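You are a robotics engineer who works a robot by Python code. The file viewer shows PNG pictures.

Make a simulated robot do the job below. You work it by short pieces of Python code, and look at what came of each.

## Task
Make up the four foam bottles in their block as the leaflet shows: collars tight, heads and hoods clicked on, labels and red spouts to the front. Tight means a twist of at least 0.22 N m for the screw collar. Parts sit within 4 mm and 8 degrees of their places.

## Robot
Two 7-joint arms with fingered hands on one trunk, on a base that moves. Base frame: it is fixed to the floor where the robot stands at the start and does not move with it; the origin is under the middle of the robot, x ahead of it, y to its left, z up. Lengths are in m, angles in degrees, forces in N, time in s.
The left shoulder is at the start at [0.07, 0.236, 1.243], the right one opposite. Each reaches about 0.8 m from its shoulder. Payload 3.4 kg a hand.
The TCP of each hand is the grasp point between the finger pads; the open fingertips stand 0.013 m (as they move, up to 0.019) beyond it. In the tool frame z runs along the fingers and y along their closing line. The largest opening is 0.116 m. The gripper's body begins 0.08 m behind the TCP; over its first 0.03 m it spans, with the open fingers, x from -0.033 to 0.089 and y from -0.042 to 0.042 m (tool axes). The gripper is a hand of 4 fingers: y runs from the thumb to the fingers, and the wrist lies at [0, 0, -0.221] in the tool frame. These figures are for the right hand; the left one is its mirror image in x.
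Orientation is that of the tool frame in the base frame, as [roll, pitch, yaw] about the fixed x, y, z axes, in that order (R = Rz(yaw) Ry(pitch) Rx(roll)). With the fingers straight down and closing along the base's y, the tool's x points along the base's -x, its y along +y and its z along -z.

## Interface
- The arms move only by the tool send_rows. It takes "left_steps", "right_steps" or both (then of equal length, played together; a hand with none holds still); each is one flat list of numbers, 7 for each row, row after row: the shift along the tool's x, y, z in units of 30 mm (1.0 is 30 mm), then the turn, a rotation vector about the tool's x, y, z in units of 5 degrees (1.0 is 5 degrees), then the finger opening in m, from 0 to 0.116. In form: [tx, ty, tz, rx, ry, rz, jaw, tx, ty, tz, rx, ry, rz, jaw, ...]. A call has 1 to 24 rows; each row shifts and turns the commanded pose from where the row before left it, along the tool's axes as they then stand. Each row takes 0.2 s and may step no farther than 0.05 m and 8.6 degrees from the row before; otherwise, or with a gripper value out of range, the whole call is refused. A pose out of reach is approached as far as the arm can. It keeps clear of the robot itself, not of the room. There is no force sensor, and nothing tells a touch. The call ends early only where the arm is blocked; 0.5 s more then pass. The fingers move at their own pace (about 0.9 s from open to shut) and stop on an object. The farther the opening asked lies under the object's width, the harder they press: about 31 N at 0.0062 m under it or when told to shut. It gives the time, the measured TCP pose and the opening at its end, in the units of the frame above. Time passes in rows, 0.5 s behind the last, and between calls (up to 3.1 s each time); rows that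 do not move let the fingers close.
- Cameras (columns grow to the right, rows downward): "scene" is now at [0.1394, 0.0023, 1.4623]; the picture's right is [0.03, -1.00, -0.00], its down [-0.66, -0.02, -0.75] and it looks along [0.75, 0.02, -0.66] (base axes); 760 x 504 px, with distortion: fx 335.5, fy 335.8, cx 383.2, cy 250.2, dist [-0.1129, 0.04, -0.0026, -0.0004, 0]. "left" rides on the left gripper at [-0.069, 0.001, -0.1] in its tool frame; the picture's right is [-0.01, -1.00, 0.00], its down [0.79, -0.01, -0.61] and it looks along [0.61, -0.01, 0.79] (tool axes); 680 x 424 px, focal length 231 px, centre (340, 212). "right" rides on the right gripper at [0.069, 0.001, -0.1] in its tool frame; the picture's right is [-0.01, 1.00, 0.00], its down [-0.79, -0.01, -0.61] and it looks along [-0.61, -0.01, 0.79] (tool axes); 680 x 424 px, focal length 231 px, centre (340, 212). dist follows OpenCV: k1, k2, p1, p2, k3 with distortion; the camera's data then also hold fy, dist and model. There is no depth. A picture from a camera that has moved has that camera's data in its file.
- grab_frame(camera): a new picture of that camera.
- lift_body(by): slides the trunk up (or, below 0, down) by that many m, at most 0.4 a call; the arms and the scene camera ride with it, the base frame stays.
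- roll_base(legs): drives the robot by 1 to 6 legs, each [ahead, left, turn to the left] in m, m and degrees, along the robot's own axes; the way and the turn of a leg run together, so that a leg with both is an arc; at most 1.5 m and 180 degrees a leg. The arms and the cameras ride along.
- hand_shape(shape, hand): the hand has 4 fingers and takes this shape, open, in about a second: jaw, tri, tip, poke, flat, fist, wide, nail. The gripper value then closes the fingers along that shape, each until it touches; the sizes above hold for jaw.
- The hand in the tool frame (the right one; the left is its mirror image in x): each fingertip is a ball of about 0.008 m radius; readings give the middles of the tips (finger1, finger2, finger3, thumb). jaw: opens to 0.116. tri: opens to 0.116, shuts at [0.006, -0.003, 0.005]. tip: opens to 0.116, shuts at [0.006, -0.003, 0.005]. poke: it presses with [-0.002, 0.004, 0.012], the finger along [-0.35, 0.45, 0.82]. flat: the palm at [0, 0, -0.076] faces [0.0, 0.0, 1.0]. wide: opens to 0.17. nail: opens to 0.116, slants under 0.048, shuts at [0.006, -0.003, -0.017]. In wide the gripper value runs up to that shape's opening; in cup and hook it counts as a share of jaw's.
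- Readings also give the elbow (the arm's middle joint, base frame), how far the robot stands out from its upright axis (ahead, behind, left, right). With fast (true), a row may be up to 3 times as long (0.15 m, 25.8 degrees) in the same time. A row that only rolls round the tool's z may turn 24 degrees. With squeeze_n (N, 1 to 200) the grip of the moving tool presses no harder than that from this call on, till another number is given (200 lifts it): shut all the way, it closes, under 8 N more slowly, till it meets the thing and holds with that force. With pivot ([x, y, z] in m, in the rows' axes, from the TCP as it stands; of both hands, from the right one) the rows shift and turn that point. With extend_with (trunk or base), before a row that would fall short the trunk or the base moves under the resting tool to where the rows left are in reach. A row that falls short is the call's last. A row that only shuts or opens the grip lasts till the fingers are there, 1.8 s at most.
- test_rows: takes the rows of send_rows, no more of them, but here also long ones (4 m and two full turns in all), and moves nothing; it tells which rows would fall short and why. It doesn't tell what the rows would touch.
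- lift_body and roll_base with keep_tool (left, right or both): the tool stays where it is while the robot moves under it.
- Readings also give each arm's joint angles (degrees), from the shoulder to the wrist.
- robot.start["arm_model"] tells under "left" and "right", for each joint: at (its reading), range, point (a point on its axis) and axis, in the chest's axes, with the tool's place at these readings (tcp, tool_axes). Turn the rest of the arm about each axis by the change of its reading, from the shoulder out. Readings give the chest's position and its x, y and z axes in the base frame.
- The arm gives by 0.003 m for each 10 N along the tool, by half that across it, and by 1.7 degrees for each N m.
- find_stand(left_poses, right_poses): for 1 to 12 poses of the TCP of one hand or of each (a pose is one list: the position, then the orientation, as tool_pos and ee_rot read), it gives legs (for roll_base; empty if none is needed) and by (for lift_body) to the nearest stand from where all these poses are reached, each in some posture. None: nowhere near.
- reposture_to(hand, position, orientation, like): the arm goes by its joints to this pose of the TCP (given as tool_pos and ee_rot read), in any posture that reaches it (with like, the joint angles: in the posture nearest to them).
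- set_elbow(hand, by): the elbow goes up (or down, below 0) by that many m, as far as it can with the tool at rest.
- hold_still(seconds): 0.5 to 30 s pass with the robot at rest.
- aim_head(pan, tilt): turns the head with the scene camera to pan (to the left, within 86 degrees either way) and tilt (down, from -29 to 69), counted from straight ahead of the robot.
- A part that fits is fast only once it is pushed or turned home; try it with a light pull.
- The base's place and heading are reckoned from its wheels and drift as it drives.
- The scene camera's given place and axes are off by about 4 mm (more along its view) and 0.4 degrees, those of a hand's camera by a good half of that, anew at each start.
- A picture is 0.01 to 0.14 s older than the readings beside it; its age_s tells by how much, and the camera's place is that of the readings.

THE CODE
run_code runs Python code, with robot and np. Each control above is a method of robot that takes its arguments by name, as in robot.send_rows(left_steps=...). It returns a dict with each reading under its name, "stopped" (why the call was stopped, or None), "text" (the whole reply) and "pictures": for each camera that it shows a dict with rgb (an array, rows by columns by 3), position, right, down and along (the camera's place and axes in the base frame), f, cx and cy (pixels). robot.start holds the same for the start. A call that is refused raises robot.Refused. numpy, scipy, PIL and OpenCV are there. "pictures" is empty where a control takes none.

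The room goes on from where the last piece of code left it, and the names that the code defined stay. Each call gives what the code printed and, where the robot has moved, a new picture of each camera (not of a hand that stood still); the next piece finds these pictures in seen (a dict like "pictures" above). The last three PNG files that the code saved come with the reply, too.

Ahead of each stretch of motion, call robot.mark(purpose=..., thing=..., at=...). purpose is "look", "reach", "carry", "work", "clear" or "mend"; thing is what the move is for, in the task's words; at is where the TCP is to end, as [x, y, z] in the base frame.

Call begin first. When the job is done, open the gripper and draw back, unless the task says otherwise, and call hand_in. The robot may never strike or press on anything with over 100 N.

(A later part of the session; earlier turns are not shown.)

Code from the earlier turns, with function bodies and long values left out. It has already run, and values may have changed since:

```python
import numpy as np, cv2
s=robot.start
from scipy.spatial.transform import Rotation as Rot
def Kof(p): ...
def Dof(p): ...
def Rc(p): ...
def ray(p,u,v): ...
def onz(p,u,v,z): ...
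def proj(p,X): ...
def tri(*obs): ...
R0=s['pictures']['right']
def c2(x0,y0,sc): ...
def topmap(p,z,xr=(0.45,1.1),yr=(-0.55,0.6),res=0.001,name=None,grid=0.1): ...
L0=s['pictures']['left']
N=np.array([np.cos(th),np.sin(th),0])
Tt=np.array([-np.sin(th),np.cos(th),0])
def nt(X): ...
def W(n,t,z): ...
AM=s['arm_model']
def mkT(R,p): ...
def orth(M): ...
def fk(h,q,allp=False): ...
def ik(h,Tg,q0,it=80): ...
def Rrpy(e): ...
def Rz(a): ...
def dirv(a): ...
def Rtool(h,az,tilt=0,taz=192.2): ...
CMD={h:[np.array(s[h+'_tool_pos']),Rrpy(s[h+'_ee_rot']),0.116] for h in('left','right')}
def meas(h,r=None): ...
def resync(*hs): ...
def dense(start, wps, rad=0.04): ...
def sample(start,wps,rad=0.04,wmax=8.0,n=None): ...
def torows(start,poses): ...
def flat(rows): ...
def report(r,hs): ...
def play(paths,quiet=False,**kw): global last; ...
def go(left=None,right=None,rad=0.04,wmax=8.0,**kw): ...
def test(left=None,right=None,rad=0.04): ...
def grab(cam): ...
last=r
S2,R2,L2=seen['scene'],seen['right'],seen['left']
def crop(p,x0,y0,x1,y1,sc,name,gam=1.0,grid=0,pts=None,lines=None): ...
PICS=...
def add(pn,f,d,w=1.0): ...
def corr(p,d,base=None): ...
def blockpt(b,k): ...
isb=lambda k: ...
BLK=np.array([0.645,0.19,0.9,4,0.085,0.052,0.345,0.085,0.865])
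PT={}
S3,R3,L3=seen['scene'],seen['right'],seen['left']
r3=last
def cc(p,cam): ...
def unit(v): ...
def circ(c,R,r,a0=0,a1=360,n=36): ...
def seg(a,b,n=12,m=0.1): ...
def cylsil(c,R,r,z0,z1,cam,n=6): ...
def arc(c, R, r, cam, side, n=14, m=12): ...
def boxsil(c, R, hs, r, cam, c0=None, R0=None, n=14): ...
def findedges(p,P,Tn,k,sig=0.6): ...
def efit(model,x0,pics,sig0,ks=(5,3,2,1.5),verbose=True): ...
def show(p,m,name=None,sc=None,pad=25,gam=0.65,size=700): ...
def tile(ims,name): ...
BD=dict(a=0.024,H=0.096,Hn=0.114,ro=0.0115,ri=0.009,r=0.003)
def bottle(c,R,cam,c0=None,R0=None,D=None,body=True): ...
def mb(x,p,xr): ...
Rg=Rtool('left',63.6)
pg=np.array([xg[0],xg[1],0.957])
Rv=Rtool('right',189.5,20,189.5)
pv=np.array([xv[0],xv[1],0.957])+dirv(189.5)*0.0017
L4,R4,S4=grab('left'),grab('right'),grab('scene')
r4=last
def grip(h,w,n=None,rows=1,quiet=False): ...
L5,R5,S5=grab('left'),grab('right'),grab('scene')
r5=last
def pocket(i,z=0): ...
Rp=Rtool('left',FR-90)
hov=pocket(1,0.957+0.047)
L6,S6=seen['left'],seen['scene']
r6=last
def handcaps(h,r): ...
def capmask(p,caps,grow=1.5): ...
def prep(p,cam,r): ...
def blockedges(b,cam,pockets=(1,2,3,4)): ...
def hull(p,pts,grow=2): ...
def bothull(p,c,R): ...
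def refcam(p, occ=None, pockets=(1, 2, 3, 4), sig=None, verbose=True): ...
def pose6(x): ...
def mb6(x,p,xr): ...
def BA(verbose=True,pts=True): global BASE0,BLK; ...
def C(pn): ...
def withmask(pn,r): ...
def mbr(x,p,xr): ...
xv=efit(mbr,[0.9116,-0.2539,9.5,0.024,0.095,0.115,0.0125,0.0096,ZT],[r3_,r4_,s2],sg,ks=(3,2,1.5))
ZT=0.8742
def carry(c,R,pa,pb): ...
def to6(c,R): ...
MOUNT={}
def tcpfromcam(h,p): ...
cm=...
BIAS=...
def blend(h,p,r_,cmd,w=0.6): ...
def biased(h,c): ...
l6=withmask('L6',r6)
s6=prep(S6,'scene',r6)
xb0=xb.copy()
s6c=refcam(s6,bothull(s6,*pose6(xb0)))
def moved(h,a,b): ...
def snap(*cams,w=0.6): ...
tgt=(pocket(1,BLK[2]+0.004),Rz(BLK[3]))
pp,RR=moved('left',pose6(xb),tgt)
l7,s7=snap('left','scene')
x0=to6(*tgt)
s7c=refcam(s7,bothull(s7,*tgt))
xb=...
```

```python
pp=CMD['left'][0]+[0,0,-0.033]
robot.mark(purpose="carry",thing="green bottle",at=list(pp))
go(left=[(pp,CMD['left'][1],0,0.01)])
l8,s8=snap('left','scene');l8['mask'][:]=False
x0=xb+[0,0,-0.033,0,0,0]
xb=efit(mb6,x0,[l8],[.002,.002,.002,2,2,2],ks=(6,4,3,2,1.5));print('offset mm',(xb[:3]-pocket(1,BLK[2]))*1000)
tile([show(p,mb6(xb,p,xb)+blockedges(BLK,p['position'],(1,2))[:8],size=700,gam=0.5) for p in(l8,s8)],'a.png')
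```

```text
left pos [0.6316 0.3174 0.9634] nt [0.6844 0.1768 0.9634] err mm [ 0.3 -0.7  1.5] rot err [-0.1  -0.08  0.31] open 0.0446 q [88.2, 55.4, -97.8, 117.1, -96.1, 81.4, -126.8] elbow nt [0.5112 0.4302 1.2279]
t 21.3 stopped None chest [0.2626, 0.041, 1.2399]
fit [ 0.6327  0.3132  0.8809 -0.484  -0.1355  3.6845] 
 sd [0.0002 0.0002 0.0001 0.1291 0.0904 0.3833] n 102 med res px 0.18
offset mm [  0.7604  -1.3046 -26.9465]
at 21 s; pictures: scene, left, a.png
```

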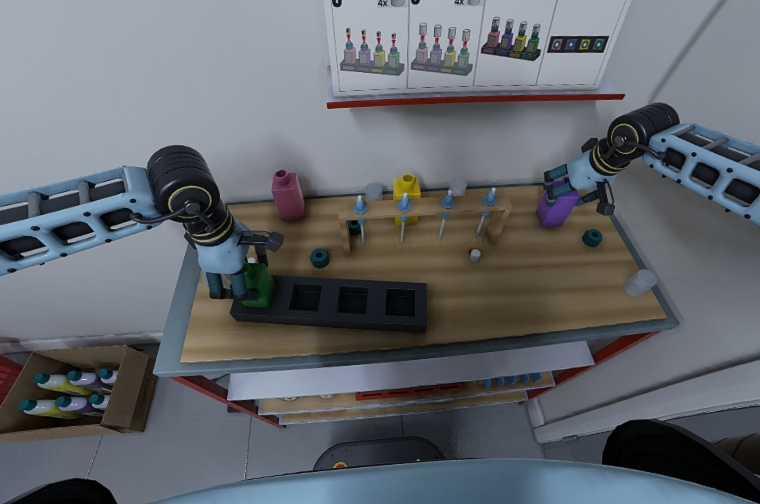

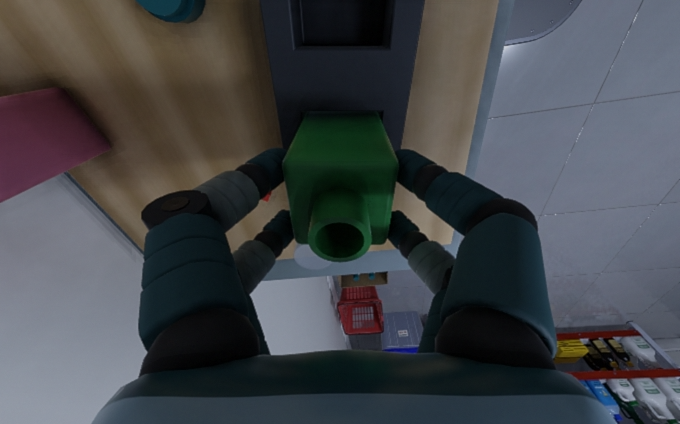

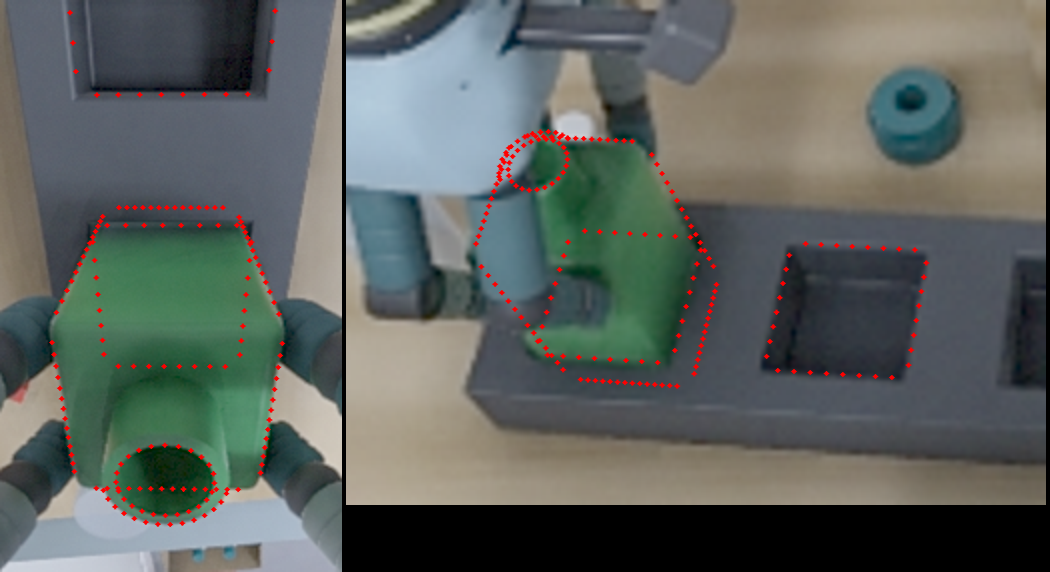

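```python
def mb3(x,p,xr): return bottle(np.array([x[0],x[1],ZT]),Rz(x[2]),p['position'],np.array([xr[0],xr[1],ZT]),Rz(xr[2]))
s2,r2,l3,l4=C('S2'),withmask('R2',r3),withmask('L3',r3),withmask('L4',r4)
r2['mask'][:]=False
xp=efit(mb3,[0.8588,0.3234,12],[s2,r2,l3,l4,l6],[.002,.002,4],ks=(4,3,2,1.5))
xy_=efit(mb3,[0.8793,0.0715,12],[s2,C('R3'),C('S0')],[.002,.002,4],ks=(3,2,1.5))
tile([show(p,mb3(xp,p,xp),size=400) for p in(s2,r2,l4,l6)],'a.png');tile([show(p,mb3(xy_,p,xy_),size=500) for p in(s2,C('R3'),C('S0'))],'b.png')
def chestT(r=None):
    r=r or last;return mkT(orth(np.array(r['chest axes']).T),r['chest position'])
def track(h,wps,q=None,start=None,verbose=True):
    q=np.array(q if q is not None else last[h+'_joint angles']);Ci=np.linalg.inv(chestT());out=[]
    st=start or CMD[h]
    for w in wps:
        for p_,R_,j in sample(st,[w]):
            q,e=ik(h,Ci@mkT(R_,p_),q)
        st=[np.array(w[0]),w[1],w[2]];out.append(q)
        if verbose: print(np.round(q),'err',round(e,4),'elbow',nt((chestT()@np.r_[fk(h,q,True)[1][3],1])[:3]))
    return out
c0=CMD['left']
ppk=np.array([xp[0],xp[1],0.957]);Rk=Rtool('left',180+xp[2],20,180+xp[2])
wl=[(c0[0]+[0,0,0.08],c0[1],0.075),(W(0.75,0.16,1.07),Rtool('left',50),0.075),(ppk-Rk[:,2]*0.1,Rk,0.075),(ppk,Rk,0.075),(ppk+[-0.05,0,0.1],Rk,0),(pocket(4,1.06),Rtool('left',184,20,184),0),(pocket(4,0.96),Rtool('left',184,20,184),0)]
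track('left',wl);test(left=wl)
```

```text
fit [ 0.8583  0.3242 13.3053] 
 sd [0.     0.0001 0.2457] n 299 med res px 0.53
fit [ 0.8754  0.0716 12.8735] 
 sd [0.0002 0.0001 0.5185] n 257 med res px 0.31
[  96.   55.  -92.  117.  -87.   90. -128.] err 0.0 elbow [0.5089 0.4301 1.2572]
[100.  43. -94.  97. -83.  92.   1.] err 0.0 elbow [0.5474 0.3872 1.2759]
[ 97.  32. -97.  82. -99.  75. 142.] err 0.0001 elbow [0.5761 0.343  1.2686]
[  88.   25. -100.   67. -102.   64.  138.] err 0.0 elbow [0.5906 0.3111 1.2242]
[ 98.  36. -97.  87. -99.  76. 144.] err 0.0 elbow [0.5667 0.3596 1.272 ]
[  67.    4.  -68.  111. -128.  114.  171.] err 0.002 elbow [0.5886 0.2125 1.1435]
[  58.    8.  -79.  109. -139.  103.  171.] err 0.0 elbow [0.5686 0.2314 1.1016]
left every row is in reach
left fingertips at the last pose, as now bent (base frame): [[0.635, 0.03, 0.95], [0.671, 0.032, 0.963], [0.666, 0.093, 0.963], [0.631, 0.09, 0.95]]
at 21 s; pictures: scene, a.png, b.png
```

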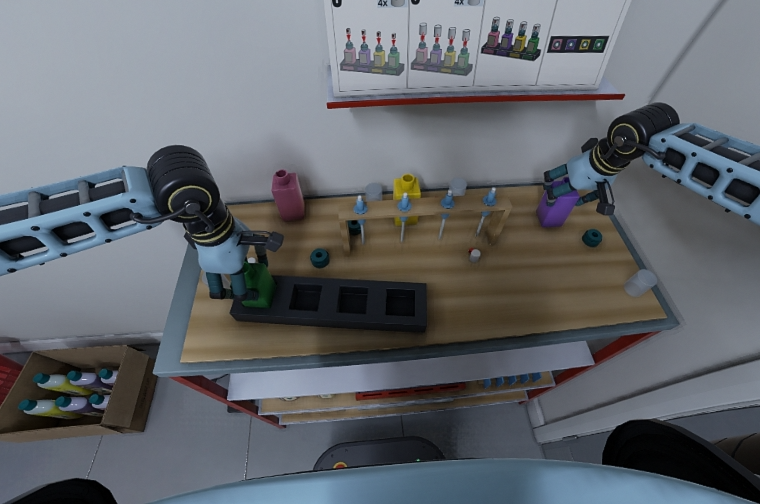

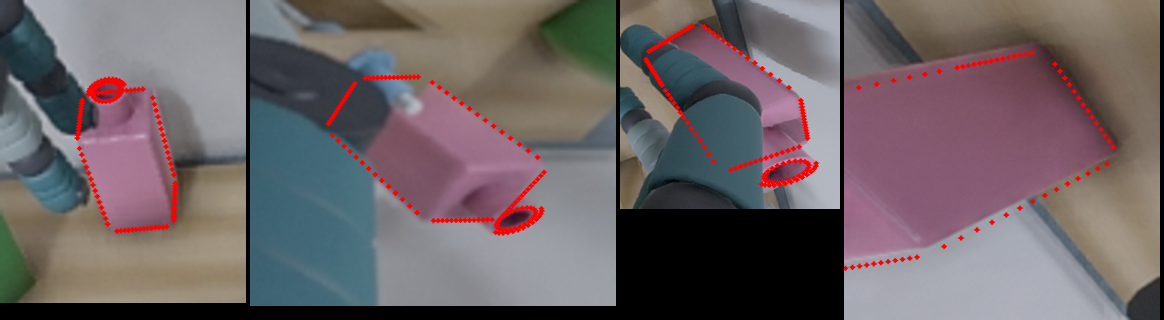

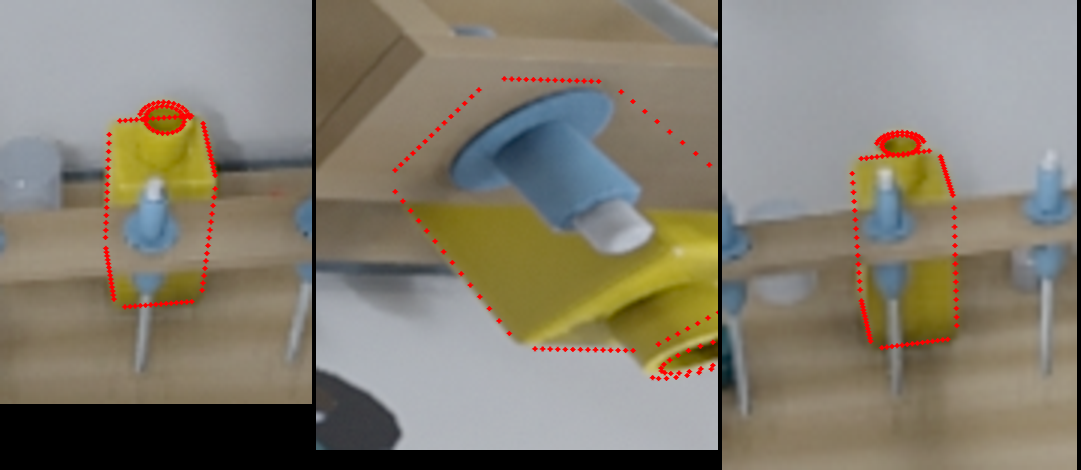

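```python
def plane(p,O,U,V,ur,vr,res=0.0002,grid=0.01,gam=0.6):
    us=np.arange(ur[0],ur[1],res);vs=np.arange(vr[0],vr[1],res);A,B=np.meshgrid(us,vs)
    pts=O+A.reshape(-1,1)*U+B.reshape(-1,1)*V;uv=proj(p,pts).reshape(A.shape+(2,)).astype(np.float32)
    im=cv2.remap((255*(p['rgb']/255.)**gam).astype(np.uint8),uv[...,0],uv[...,1],cv2.INTER_CUBIC).copy();ov=im.copy()
    if grid:
        for u in np.arange(np.ceil(ur[0]/grid)*grid,ur[1],grid):
            c=int(round((u-ur[0])/res));cv2.line(ov,(c,0),(c,im.shape[0]),(255,255,0),1);cv2.putText(im,'%d'%round(u*1000),(c+1,10),0,0.35,(255,0,0),1);cv2.putText(ov,'%d'%round(u*1000),(c+1,10),0,0.35,(255,0,0),1)
        for v in np.arange(np.ceil(vr[0]/grid)*grid,vr[1],grid):
            c=int(round((v-vr[0])/res));cv2.line(ov,(0,c),(im.shape[1],c),(255,255,0),1);cv2.putText(im,'%d'%round(v*1000),(1,c-1),0,0.35,(255,0,0),1);cv2.putText(ov,'%d'%round(v*1000),(1,c-1),0,0.35,(255,0,0),1)
    return cv2.addWeighted(im,0.65,ov,0.35,0)
ims=[]
for p in(l8,C('L4')):
    O,R=p['tcp'];ims.append(plane(p,O+R@[-0.019,0,0],R[:,1],R[:,2],(-0.08,0.08),(-0.095,0.03),0.00022))
tile(ims,'a.png')
O,R=l8['tcp'];a=plane(s8,O,R[:,0],R[:,2],(-0.11,0.08),(-0.29,0.03),0.0004,0.02)
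O,R=l6['tcp'];b=plane(s6,O,R[:,0],R[:,2],(-0.11,0.08),(-0.29,0.03),0.0004,0.02)
tile([a,b],'b.png')
tile([crop(S3,80,0,250,210,4,None,0.6),crop(S3,550,30,760,200,4,None,0.6)],'c.png')
```

```text
at 21 s; pictures: a.png, b.png, c.png
```

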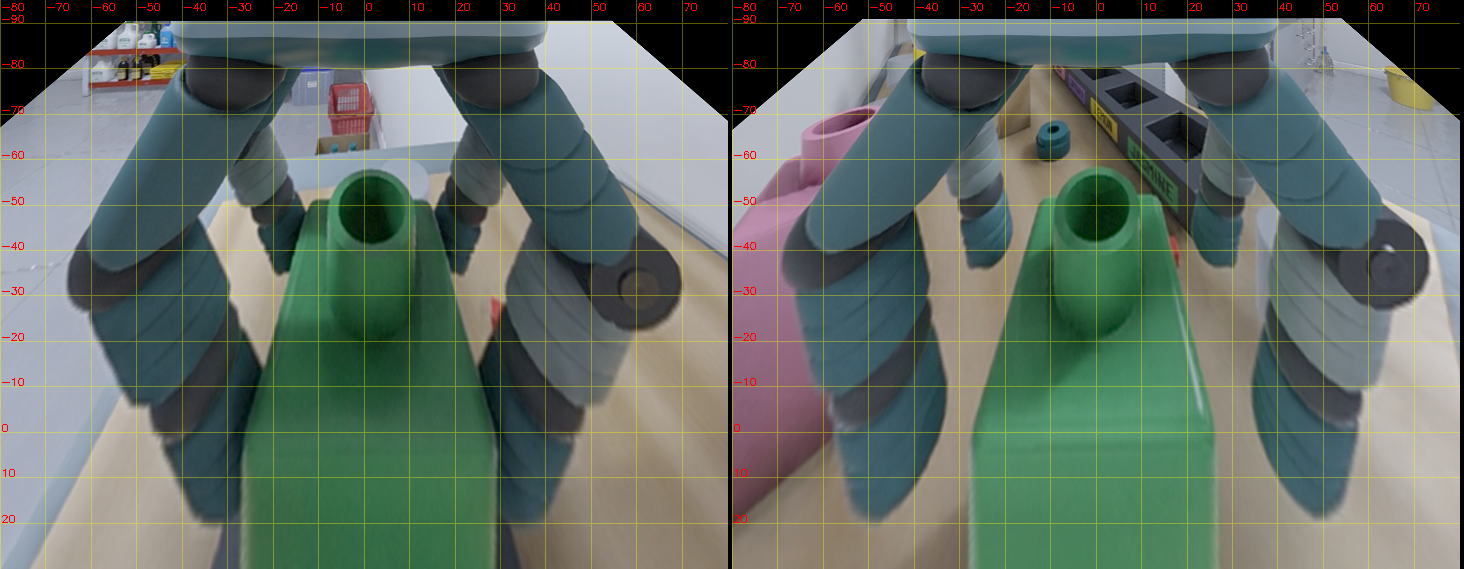

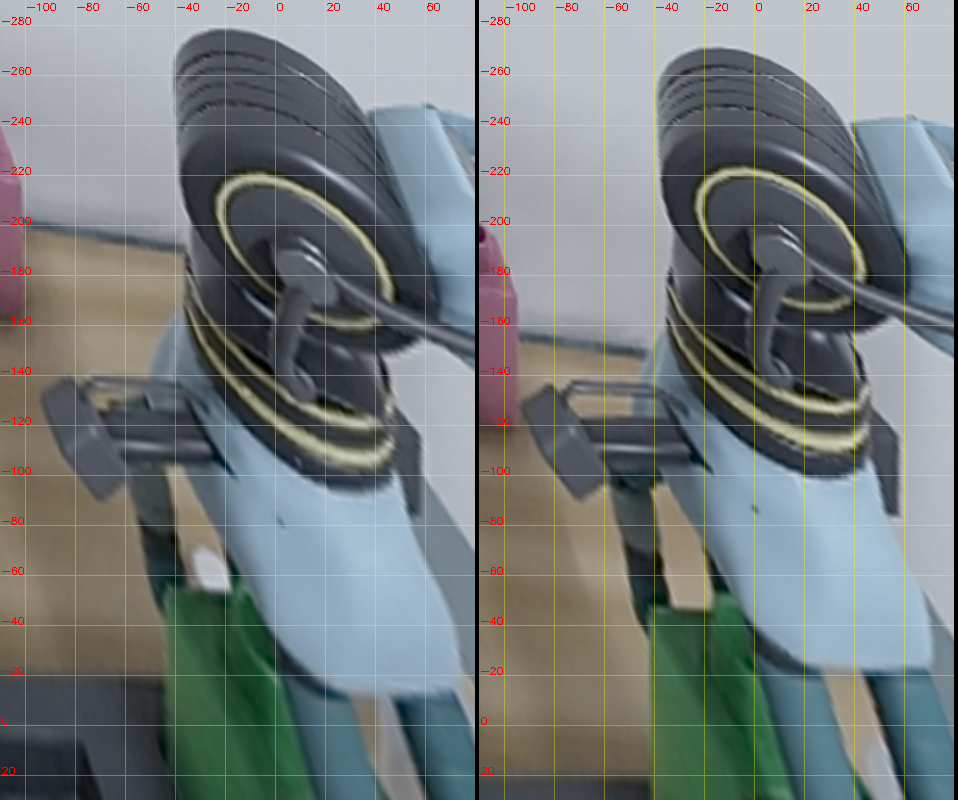

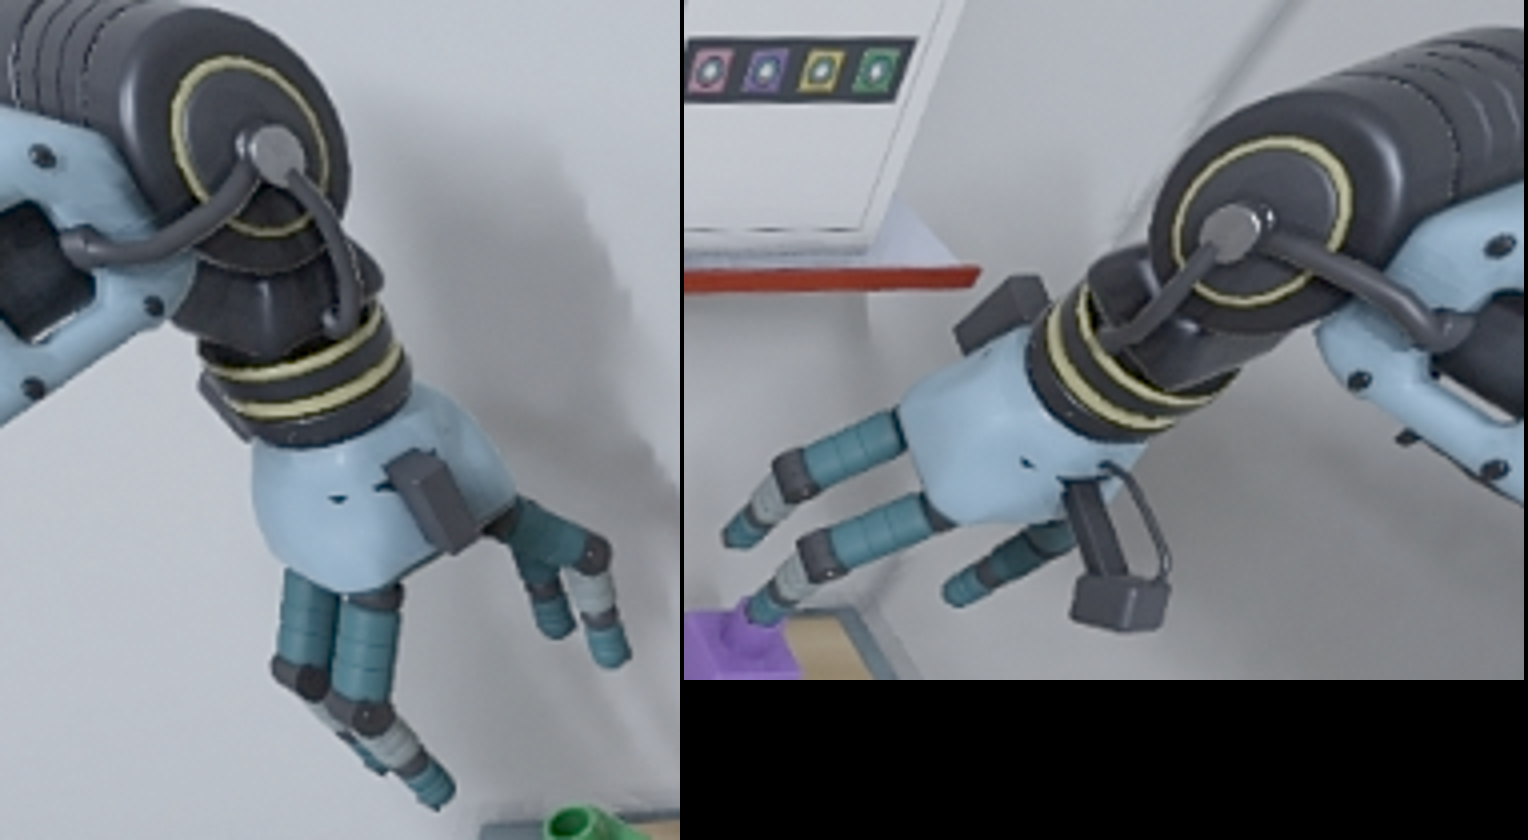

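```python
def handsph(h,w):
    S=[];yt=w/2+0.008;yk=0.051+0.3*(yt-0.030)
    for x in(-0.019,0.019):
        for sg in(-1,1):
            b=np.array([x,sg*0.027,-0.08]);k=np.array([x,sg*yk,-0.042]);t=np.array([x,sg*yt,0.005])
            S+=[np.r_[b+(k-b)*u,0.0095,0] for u in(0.3,0.65,1)]+[np.r_[k+(t-k)*u,0.009,0] for u in(0.25,0.5,0.75)]+[np.r_[t,0.008,1]]
    S+=[np.r_[x,y,z,0.015,2] for x in(-0.018,0,0.018) for y in(-0.027,-0.009,0.009,0.027) for z in(-0.093,-0.108)]
    S+=[np.r_[0,0,z,0.037,3] for z in(-0.14,-0.16,-0.18)]+[np.r_[0,0,-0.221,0.048,4]]
    S+=[np.r_[0.073,0,-0.097,0.017,5],np.r_[0.075,0,-0.11,0.017,5],np.r_[0.04,0,-0.11,0.009,5],np.r_[0.055,0,-0.11,0.009,5],np.r_[-0.042,0,-0.12,0.012,6],np.r_[-0.042,0,-0.145,0.012,6]]
    S=np.array(S)
    if h=='left': S[:,0]*=-1
    return S
PARTN=['finger','tip','palm','neck','wrist','camera','backbox','forearm','load']
RB=np.array([N,Tt,[0,0,1]]).T
def bbox(n0,n1,t0,t1,z0,z1): return('box',W((n0+n1)/2,(t0+t1)/2,(z0+z1)/2),RB,np.array([n1-n0,t1-t0,z1-z0])/2)
def cyl(p,r,z0,z1): return('cyl',np.array([p[0],p[1],(z0+z1)/2]),r,(z1-z0)/2)
ENV={'table':[bbox(0.558,0.96,-0.62,0.36,0.8,ZT)],'wall':[bbox(0.953,1.2,-1,1.5,0,2.5)],'sidewall':[bbox(0.3,1.2,-0.9,-0.635,0,2.5)],
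 'ledge':[bbox(0.835,0.96,-0.452,0.02,1.163,1.18),bbox(0.865,0.96,-0.44,0.01,1.18,1.5)],
 'rack':[bbox(0.777,0.813,-0.299,0.021,0.983,0.992),bbox(0.777,0.813,-0.299,-0.289,ZT,0.99),bbox(0.777,0.813,0.011,0.021,ZT,0.99)],
 'block':[('box',np.array([BLK[0],BLK[1],(BLK[2]+ZT)/2]),Rz(BLK[3]),np.array([BLK[7],BLK[6],BLK[2]-ZT])/2)]}
def envbottle(p,yaw,z0): return[('box',np.array([p[0],p[1],z0+0.048]),Rz(yaw),np.array([0.0241,0.0241,0.048])),cyl(p,0.0125,z0+0.096,z0+0.116)]
ZF=0.880
ENV['green']=envbottle(pocket(1),BLK[3],ZF);ENV['pink']=envbottle(xp,xp[2],ZT);ENV['yellow']=envbottle([0.877,0.0716],12.5,ZT)
for i,t_ in enumerate((-0.019,-0.099,-0.179,-0.258)):
    p_=W(0.796,t_,0);ENV['pump%d'%(i+1)]=[cyl(p_,0.013,0.992,0.995),cyl(p_,0.0065,0.96,1.015),cyl(p_,0.004,0.883,1.024)]
for k in PT:
    if k.startswith('col'): ENV[k]=[cyl(PT[k],0.017,ZT,0.894)]
    if k.startswith('head'): ENV[k]=[cyl(PT[k],0.012,ZT,0.894)]
    if k.startswith('hood'): ENV[k]=[cyl(PT[k],0.017,ZT,0.92)]
def sdist(o,X):
    if o[0]=='box': q=np.abs((X-o[1])@o[2])-o[3]
    else: d=X-o[1];q=np.c_[np.hypot(d[:,0],d[:,1])-o[2],np.abs(d[:,2])-o[3]]
    return np.linalg.norm(np.maximum(q,0),axis=1)+np.minimum(q.max(1),0)
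def clear(h,wps,load=None,skip=(),lim=0.02,start=None,rad=0.04,arm=True,q=None,shape=None):
    st=start or CMD[h];ps=sample(st,wps,rad,n=40);best={};q=np.array(q if q is not None else last[h+'_joint angles']);Ci=np.linalg.inv(chestT());emax=0;qs=[]
    for k,(p_,R_,j) in enumerate(ps):
        S=(shape or handsph)(h,j if load is None else load[1]);X=S[:,:3]@R_.T+p_;rr=S[:,3];tag=S[:,4]
        if arm:
            q,e=ik(h,Ci@mkT(R_,p_),q);emax=max(emax,e);qs.append(q);el=(chestT()@np.r_[fk(h,q,True)[1][3],1])[:3];wr_=p_-R_[:,2]*0.221
            X=np.vstack([X,[wr_+(el-wr_)*u for u in np.linspace(0.15,1,7)]]);rr=np.r_[rr,np.linspace(0.04,0.06,7)];tag=np.r_[tag,[7]*7]
        if load is not None:
            X=np.vstack([X,load[0]@R_.T+p_]);rr=np.r_[rr,np.zeros(len(load[0]))];tag=np.r_[tag,[8]*len(load[0])]
        for nm,os_ in ENV.items():
            if nm in skip: continue
            d=np.min([sdist(o,X) for o in os_],0)-rr
            for tg in set(tag[d<lim]):
                v=d[tag==tg].min();key=(nm,PARTN[int(tg)])
                if key not in best or v<best[key][0]: best[key]=(v,k)
    print(h,'clear:',', '.join('%s/%s %.0f@%d'%(*k,v[0]*1000,v[1]) for k,v in sorted(best.items(),key=lambda x:x[1][0])) or 'all free')
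    if arm: qs=np.array(qs);print('   ik err %.4f'%emax,'q end',np.round(qs[-1]),'q4 min %.0f q6 max %.0f |q7| max %.0f'%(qs[:,3].min(),qs[:,5].max(),np.abs(qs[:,6]).max()))
    return q
def bottleload(tcp,c,R):
    a=BD['a'];P=[[x,y,z] for x in np.linspace(-a,a,5) for y in np.linspace(-a,a,5) for z in np.linspace(0,0.096,9) if max(abs(x),abs(y))>a-1e-6 or z==0]+[[0.0125*np.cos(u),0.0125*np.sin(u),0.116] for u in np.arange(8)*np.pi/4]
    return((np.array(P)@R.T+c-tcp[0])@tcp[1],0.045)
c0=CMD['left']
Rk1=Rtool('left',13,15,193)
wl=[(c0[0]+[0,0,0.075],Rtool('left',-80),0.072,0.035),(W(0.82,0.137,1.06),Rk1,0.075)]
clear('left',wl,start=[c0[0],c0[1],0.068],rad=0.025)
c1=CMD['right'];Rv2=Rtool('right',186,20,186)
wr=[(c1[0]+W(-0.025,0,0.06),c1[1],0,0.035),(W(0.70,-0.385,1.03),c1[1],0),(W(0.665,-0.15,1.02),Rv2,0)]
ldv=bottleload(c1,np.array([xv[0],xv[1],ZT]),Rz(xv[2]))
clear('right',wr,ldv)
```

```text
left clear: green/tip 10@0, green/finger 12@0
   ik err 0.0002 q end [ 96.  38. -92.  93. -98.  83. -34.] q4 min 93 q6 max 89 |q7| max 127
right clear: table/load 5@0
   ik err 0.0002 q end [  57.   44.  -61.  134. -125.  107.  171.] q4 min 84 q6 max 107 |q7| max 171
at 21 s; pictures: none, as the robot has not moved
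```

```python
def swivel_scan(h,p_,R_,q0,n=9):
    Ci=np.linalg.inv(chestT());Tg=Ci@mkT(R_,p_);rng=[list(x) for x in AM[h]['range']];keep=AM[h]['range']
    AM[h]['range']=[[-400,400]]*7
    out=[]
    try:
        q,e=ik(h,Tg,q0,200)
        for sg in(1,-1):
            qq=q.copy()
            for k in range(n):
                out.append((sg*k,qq.copy()))
                for _ in range(4):
                    T,p,a=fk(h,qq,True);J=np.vstack([np.cross(a,T[:3,3]-p).T,0.3*a.T]);v=np.linalg.svd(J)[2][-1]
                    ez=np.cross(a[:3],p[3]-p[:3]).T@v[:3];v=v*np.sign(ez[2])*sg
                    qq,e=ik(h,Tg,qq+v*3.5)
    finally: AM[h]['range']=keep
    for k,qq in sorted(out,key=lambda x:x[0]):
        lo,hi=np.array(rng).T;print(k,np.round(qq),'margin %.0f'%min((qq-lo).min(),(hi-qq).min()),'elbow',nt((chestT()@np.r_[fk(h,qq,True)[1][3],1])[:3]))
Rv3=Rtool('right',184,20,184)
swivel_scan('right',pocket(3,1.0),Rv3,[70,20,-70,110,-125,105,165],6)
test(right=wr+[(pocket(3,1.01),Rv3,0),(pocket(3,0.96),Rv3,0)])
```

```text
-5 [  33.   -4.  -53.  112. -173.  126.  154.] margin -11 elbow [ 0.4942 -0.2067  1.0222]
-4 [  38.   -1.  -56.  112. -164.  125.  162.] margin -10 elbow [ 0.5145 -0.2242  1.0358]
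-3 [  44.    3.  -60.  112. -155.  122.  169.] margin -7 elbow [ 0.534  -0.2404  1.0534]
-2 [  51.    6.  -65.  112. -146.  119.  175.] margin -4 elbow [ 0.5522 -0.255   1.075 ]
-1 [  57.    9.  -70.  112. -138.  115.  181.] margin -9 elbow [ 0.5687 -0.2674  1.1006]
0 [  65.   11.  -76.  112. -131.  110.  186.] margin -14 elbow [ 0.5827 -0.2772  1.1296]
0 [  65.   11.  -76.  112. -131.  110.  186.] margin -14 elbow [ 0.5827 -0.2772  1.1296]
1 [  72.   13.  -82.  112. -124.  105.  191.] margin -19 elbow [ 0.5937 -0.2838  1.1616]
2 [  80.   13.  -88.  112. -118.   99.  195.] margin -23 elbow [ 0.6012 -0.2868  1.1957]
3 [  89.   13.  -95.  112. -112.   92.  198.] margin -26 elbow [ 0.6047 -0.2859  1.2311]
4 [  97.   12. -101.  112. -106.   85.  200.] margin -28 elbow [ 0.6041 -0.2811  1.2668]
5 [ 105.   10. -107.  112. -101.   78.  202.] margin -30 elbow [ 0.5991 -0.2723  1.3021]
right right hand would fall short: row 12, 13 (row 12: joint 6, 7 at its end (1 is at the shoulder); short by 0.04 m and 1.0 degrees; another posture of the arm reaches the last pose; with extend_with the robot looks for a place from which the rows are in reach)
right fingertips at the last pose, as now bent (base frame): [[0.624, 0.174, 0.949], [0.66, 0.177, 0.962], [0.664, 0.117, 0.962], [0.628, 0.114, 0.95]]
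at 21 s; pictures: scene
```

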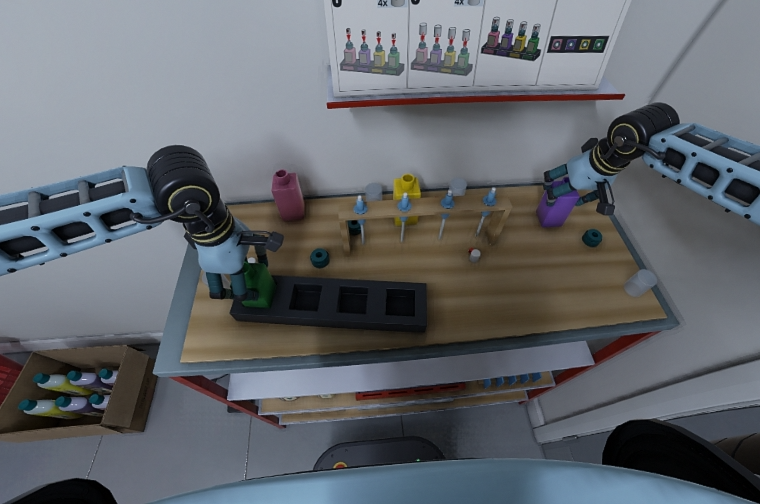

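```python
_chestT=chestT;DZ=0
def chestT(r=None):
    T=_chestT(r);T[2,3]+=DZ;return T
for DZ in(0.08,0.14):
    print('DZ',DZ,'pocket3 hover');swivel_scan('right',pocket(3,1.01),Rv3,[40,10,-50,100,-140,100,160],5)
    print('DZ',DZ,'pocket2 hover');swivel_scan('right',pocket(2,1.02),Rtool('right',183,24,183),[40,10,-50,100,-140,100,160],5)
DZ=0
```

```text
DZ 0.08 pocket3 hover
-4 [  16.   -7.  -49.  109. -190.  114.  143.] margin -26 elbow [ 0.4251 -0.1943  1.0673]
-3 [  22.   -3.  -53.  109. -182.  115.  150.] margin -18 elbow [ 0.4496 -0.2148  1.0738]
-2 [  28.    1.  -57.  109. -173.  115.  157.] margin -9 elbow [ 0.4737 -0.2334  1.0847]
-1 [  34.    5.  -62.  109. -165.  113.  164.] margin -1 elbow [ 0.4971 -0.2496  1.0998]
0 [  41.    8.  -67.  109. -157.  111.  171.] margin 1 elbow [ 0.5194 -0.2634  1.1189]
0 [  41.    8.  -67.  109. -157.  111.  171.] margin 1 elbow [ 0.5194 -0.2634  1.1189]
1 [  48.   11.  -73.  109. -150.  108.  177.] margin -5 elbow [ 0.5403 -0.2744  1.1417]
2 [  55.   12.  -79.  109. -142.  104.  183.] margin -11 elbow [ 0.5592 -0.2822  1.1679]
3 [  63.   13.  -86.  109. -136.  100.  189.] margin -17 elbow [ 0.5756 -0.2866  1.197 ]
4 [  71.   14.  -92.  109. -129.   95.  193.] margin -21 elbow [ 0.589  -0.2873  1.2285]
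DZ 0.08 pocket2 hover
-4 [  21.  -21.  -53.   91. -197.  109.  148.] margin -33 elbow [ 0.4381 -0.132   1.0958]
-3 [  27.  -17.  -58.   91. -188.  110.  155.] margin -24 elbow [ 0.4629 -0.148   1.101 ]
-2 [  34.  -14.  -62.   91. -179.  111.  162.] margin -15 elbow [ 0.4868 -0.1623  1.1106]
-1 [  40.  -11.  -67.   91. -170.  110.  168.] margin -6 elbow [ 0.5097 -0.1746  1.1244]
0 [  46.   -8.  -72.   91. -161.  109.  175.] margin -3 elbow [ 0.5311 -0.1849  1.142 ]
0 [  46.   -8.  -72.   91. -161.  109.  175.] margin -3 elbow [ 0.5311 -0.1849  1.142 ]
1 [  53.   -6.  -77.   91. -153.  106.  181.] margin -9 elbow [ 0.5506 -0.1927  1.1634]
2 [  60.   -5.  -83.   91. -144.  103.  186.] margin -14 elbow [ 0.5676 -0.1979  1.1883]
3 [  67.   -5.  -89.   91. -136.   99.  191.] margin -19 elbow [ 0.5815 -0.2002  1.2161]
4 [  75.   -5.  -95.   91. -128.   94.  196.] margin -24 elbow [ 0.5918 -0.1992  1.2462]
DZ 0.14 pocket3 hover
-4 [  10.   -6.  -48.  104. -193.  103.  143.] margin -29 elbow [ 0.3985 -0.2022  1.1175]
-3 [  16.   -1.  -53.  104. -185.  104.  150.] margin -21 elbow [ 0.4242 -0.2235  1.1221]
-2 [  22.    3.  -59.  104. -178.  105.  157.] margin -14 elbow [ 0.45   -0.2421  1.1315]
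-1 [  29.    7.  -64.  104. -170.  104.  164.] margin -6 elbow [ 0.4753 -0.2577  1.1451]
0 [  36.   10.  -70.  104. -162.  102.  170.] margin 2 elbow [ 0.4998 -0.2702  1.1626]
0 [  36.   10.  -70.  104. -162.  102.  170.] margin 2 elbow [ 0.4998 -0.2702  1.1626]
1 [  43.   12.  -77.  104. -155.  100.  177.] margin -5 elbow [ 0.5229 -0.2792  1.1837]
2 [  50.   13.  -84.  104. -148.   97.  183.] margin -11 elbow [ 0.5442 -0.2846  1.2079]
3 [  58.   13.  -91.  104. -142.   93.  188.] margin -16 elbow [ 0.5631 -0.2862  1.2349]
4 [  66.   13.  -98.  104. -136.   88.  194.] margin -22 elbow [ 0.5794 -0.2839  1.2641]
DZ 0.14 pocket2 hover
-4 [  16.  -19.  -53.   85. -200.   99.  149.] margin -36 elbow [ 0.4171 -0.1388  1.1437]
-3 [  22.  -15.  -58.   85. -192.  101.  156.] margin -28 elbow [ 0.4421 -0.155   1.1469]
-2 [  28.  -12.  -63.   85. -183.  102.  162.] margin -19 elbow [ 0.467  -0.1691  1.1547]
-1 [  35.   -9.  -69.   85. -174.  101.  168.] margin -10 elbow [ 0.491  -0.1807  1.1668]
0 [  41.   -7.  -75.   85. -166.  100.  175.] margin -3 elbow [ 0.5138 -0.1897  1.1828]
0 [  41.   -7.  -75.   85. -166.  100.  175.] margin -3 elbow [ 0.5138 -0.1897  1.1828]
1 [  48.   -6.  -81.   85. -157.   98.  181.] margin -9 elbow [ 0.5349 -0.1958  1.2026]
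2 [  55.   -5.  -87.   85. -149.   96.  186.] margin -14 elbow [ 0.5536 -0.1988  1.2255]
3 [  62.   -5.  -94.   85. -141.   92.  192.] margin -20 elbow [ 0.5694 -0.1985  1.2513]
4 [  69.   -6. -100.   85. -134.   87.  196.] margin -24 elbow [ 0.5817 -0.1949  1.2792]
at 21 s; pictures: none, as the robot has not moved
```

```python
def fastclear(h,poses,w,load,skip,S=None):
    S=handsph(h,w) if S is None else S
    X=np.vstack([S[:,:3],load]) if load is not None else S[:,:3];rr=np.r_[S[:,3],np.zeros(len(X)-len(S))]
    A=np.vstack([X@R.T+p for p,R in poses]);r_=np.tile(rr,len(poses))
    d=np.min([sdist(o,A) for nm,os_ in ENV.items() if nm not in skip for o in os_],0)-r_
    return d.reshape(len(poses),-1).min(1)
yc=np.array([0.877,0.0716,ZT]);yaw_y=12.5
near=['wall','ledge','rack','pump2','pump3','hoodB','headC'];skip=[k for k in ENV if k not in near]
for az in(yaw_y,yaw_y+180):
  for al in(20,24,28,32):
    R=Rtool('right',az,al,yaw_y+180);zc=ZT+0.096-0.007-0.019*np.sin(np.radians(al))
    p_=np.array([yc[0],yc[1],zc])-R[:,2]*0.005
    print(az,al,'grasp z %.3f'%p_[2],'clear',fastclear('right',[(p_-R[:,2]*d,R) for d in(0,0.03,0.06)],0.065,None,skip))
```

```text
12.5 20 grasp z 0.961 clear [-0.008  -0.0005 -0.0015]
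12.5 24 grasp z 0.960 clear [0.0066 0.0115 0.0002]
12.5 28 grasp z 0.959 clear [-0.0001  0.007   0.002 ]
12.5 32 grasp z 0.957 clear [-0.0066  0.0015  0.0019]
192.5 20 grasp z 0.961 clear [-0.008  -0.0005 -0.017 ]
192.5 24 grasp z 0.960 clear [ 0.0066  0.0115 -0.0023]
192.5 28 grasp z 0.959 clear [-0.0001  0.007   0.0075]
192.5 32 grasp z 0.957 clear [-0.0066  0.0015  0.0019]
at 21 s; pictures: none, as the robot has not moved
```

```python
from scipy.optimize import minimize
def ypath(x,az,p0,al0,pend,tq=None):
    K=np.vstack([[p0[0],p0[2],al0],x.reshape(-1,3)*[0.01,0.01,3],pend]);return K
def Kposes(K,az,t_,m=5,h='right',taz=None):
    u=np.linspace(0,len(K)-1,(len(K)-1)*m+1);I=np.array([np.interp(u,np.arange(len(K)),K[:,i]) for i in range(3)]).T
    return[(W(a,t_,b),Rtool(h,az,c,taz or yaw_y+180)) for a,b,c in I]
def optpath(az,loaded,init,al=24.5,pend=(0.68,1.06,24.5),seed=0):
    R=Rtool('right',az,al,yaw_y+180);p_=np.array([yc[0],yc[1],ZT+0.096-0.007-0.019*np.sin(np.radians(al))])-R[:,2]*0.005
    ld=bottleload([p_,R],yc,Rz(yaw_y))[0] if loaded else None;w=0.045 if loaded else 0.065;p0=nt(p_)
    sk=skip+(['table'] if True else [])
    sk=[k for k in sk if k!='yellow'] if not loaded else sk
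    def cost(x):
        K=ypath(x,az,p0,al,pend);d=fastclear('right',Kposes(K,az,p0[1]),w,ld,sk)
        dK=np.diff(K*[1,1,0.002],axis=0)
        return np.log(np.exp(-np.minimum(d,0.03)/0.003).sum())*0.003+0.01*np.sqrt((dK**2).sum(1)).sum()+0.1*(dK**2).sum()
    x=(np.array(init)/[0.01,0.01,3]).ravel()
    o=minimize(cost,x,method='L-BFGS-B',options=dict(maxiter=40,eps=1e-3));K=ypath(o.x,az,p0,al,pend)
    d=fastclear('right',Kposes(K,az,p0[1]),w,ld,sk);print('az',az,'loaded',loaded,'\n',K,'\n',np.round(d*1000));return K
import time;t0=time.time()
Kfar=optpath(yaw_y,True,[[0.865,0.99,30],[0.85,1.03,45],[0.825,1.07,55],[0.78,1.10,55],[0.72,1.10,40]])
Knear=optpath(yaw_y+180,True,[[0.865,1.0,28],[0.855,1.05,35],[0.835,1.10,42],[0.79,1.13,42],[0.73,1.11,32]])
print(time.time()-t0)
```

```text
az 12.5 loaded True 
 [[ 0.8703  0.9599 24.5   ]
 [ 0.8897  0.9716 32.3128]
 [ 0.8484  1.0335 57.3262]
 [ 0.8214  1.0835 55.5125]
 [ 0.7696  1.1331 54.4385]
 [ 0.7201  1.11   39.6511]
 [ 0.68    1.06   24.5   ]] 
 [ 6.  8. 10. 12. 14. 16. 11. 13.  8.  8. 10. 17. 21. 26. 27. 27. 24. 20. 16. 15. 24. 23. 23. 22. 21. 27. 35. 38. 46. 58. 71.]
az 192.5 loaded True 
 [[ 0.8703  0.9599 24.5   ]
 [ 0.8584  1.0412 45.6027]
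 [ 0.8284  1.0869 50.0179]
 [ 0.7919  1.1286 53.4631]
 [ 0.7494  1.1309 46.8852]
 [ 0.7128  1.1038 38.2251]
 [ 0.68    1.06   24.5   ]] 
 [ 6. 12. 16. 17. 18. 22. 29. 34. 33. 32. 31. 29. 27. 25. 23. 24. 19. 19. 21. 26. 30. 27. 24. 22. 26. 33. 37. 41. 50. 60. 71.]
47.26378059387207
at 21 s; pictures: none, as the robot has not moved
```

```python
c0=CMD['left'];c1=CMD['right']
wr=[(c1[0]+W(-0.025,0,0.06),c1[1],0,0.035),(W(0.74,-0.41,1.035),Rtool('right',215,20,215),0),(W(0.68,-0.32,1.035),Rtool('right',274,20,274),0)]
clear('right',wr,ldv);test(right=wr)
robot.mark(purpose="clear",thing="green bottle",at=list(c0[0]))
grip('left',0.068,quiet=True)
wl=[(c0[0]+[0,0,0.075],Rtool('left',-80),0.072,0.035),(W(0.82,0.137,1.06),Rk1,0.075)]
robot.mark(purpose="carry",thing="purple bottle (right hand); left hand reaches for the pink bottle",at=list(wr[-1][0]))
go(left=wl,right=wr,rad=0.025)
l9,r9,s9=snap('left','right','scene')
```

```text
right clear: table/load 6@0
   ik err 0.0002 q end [ 92.  84. -91. 113. -74.  78.  36.] q4 min 84 q6 max 78 |q7| max 113
right every row is in reach
right fingertips at the last pose, as now bent (base frame): [[0.703, -0.187, 1.024], [0.701, -0.152, 1.037], [0.761, -0.147, 1.037], [0.763, -0.183, 1.025]]
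left tips [[-0.0191, 0.0419, 0.0052], [0.0194, 0.0427, 0.0052], [0.0183, -0.0424, 0.0042], [-0.0185, -0.0423, 0.004]]
left pos [0.7735 0.3082 1.0592] nt [0.8212 0.1378 1.0592] err mm [ 1.   1.  -0.8] rot err [0.05 0.22 0.23] open 0.0748 q [96.5, 38.3, -92.2, 93.6, -97.3, 83.2, -33.1] elbow nt [0.5626 0.3685 1.2679]
right pos [ 0.7323 -0.1692  1.0349] nt [ 0.68   -0.3201  1.0349] err mm [ 0.  -0.1 -0.1] rot err [-0.   0.   0.2] open 0.0456 q [87.4, 84.4, -86.2, 114.2, -73.9, 79.0, 36.5] elbow nt [ 0.39   -0.5191  1.2389]
t 26.0 stopped None chest [0.2643, 0.0416, 1.2391]
at 26 s; pictures: scene, right, left
```

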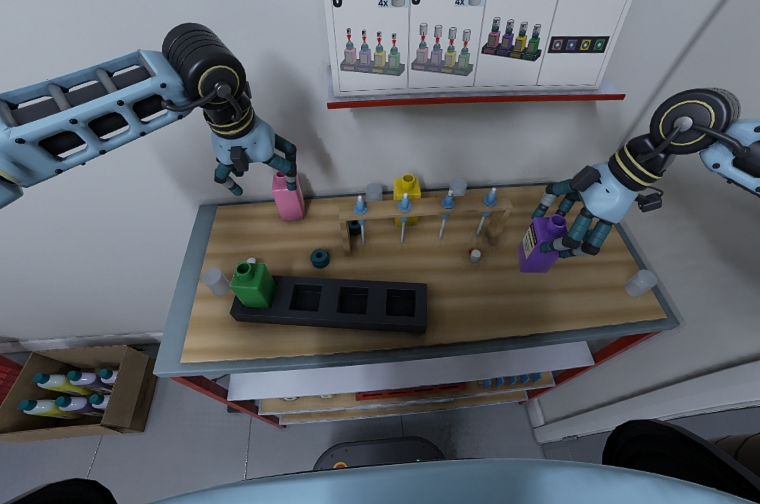

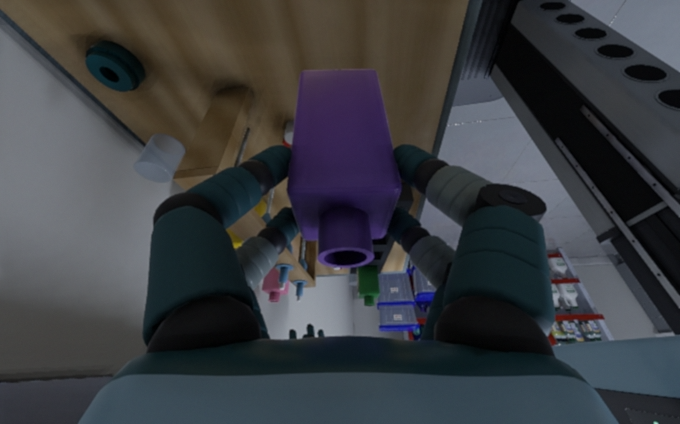

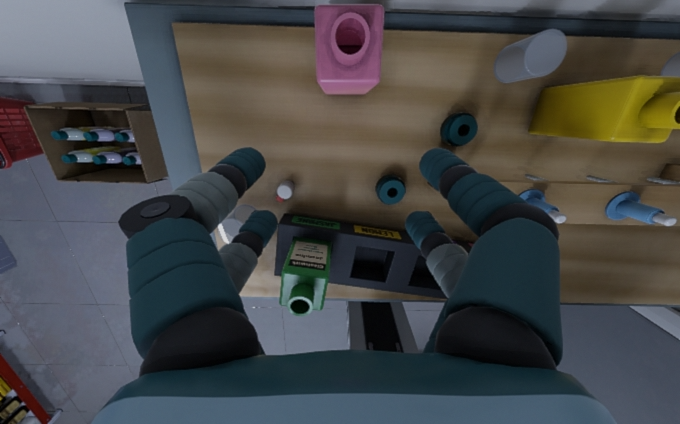

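```python
crop(l9,400,0,680,250,5,'a.png',0.6)
crop(s9,330,160,680,310,4,'b.png',0.6)
crop(r9,60,30,420,310,4,'c.png',0.55)
```

```text
at 26 s; pictures: a.png, b.png, c.png
```

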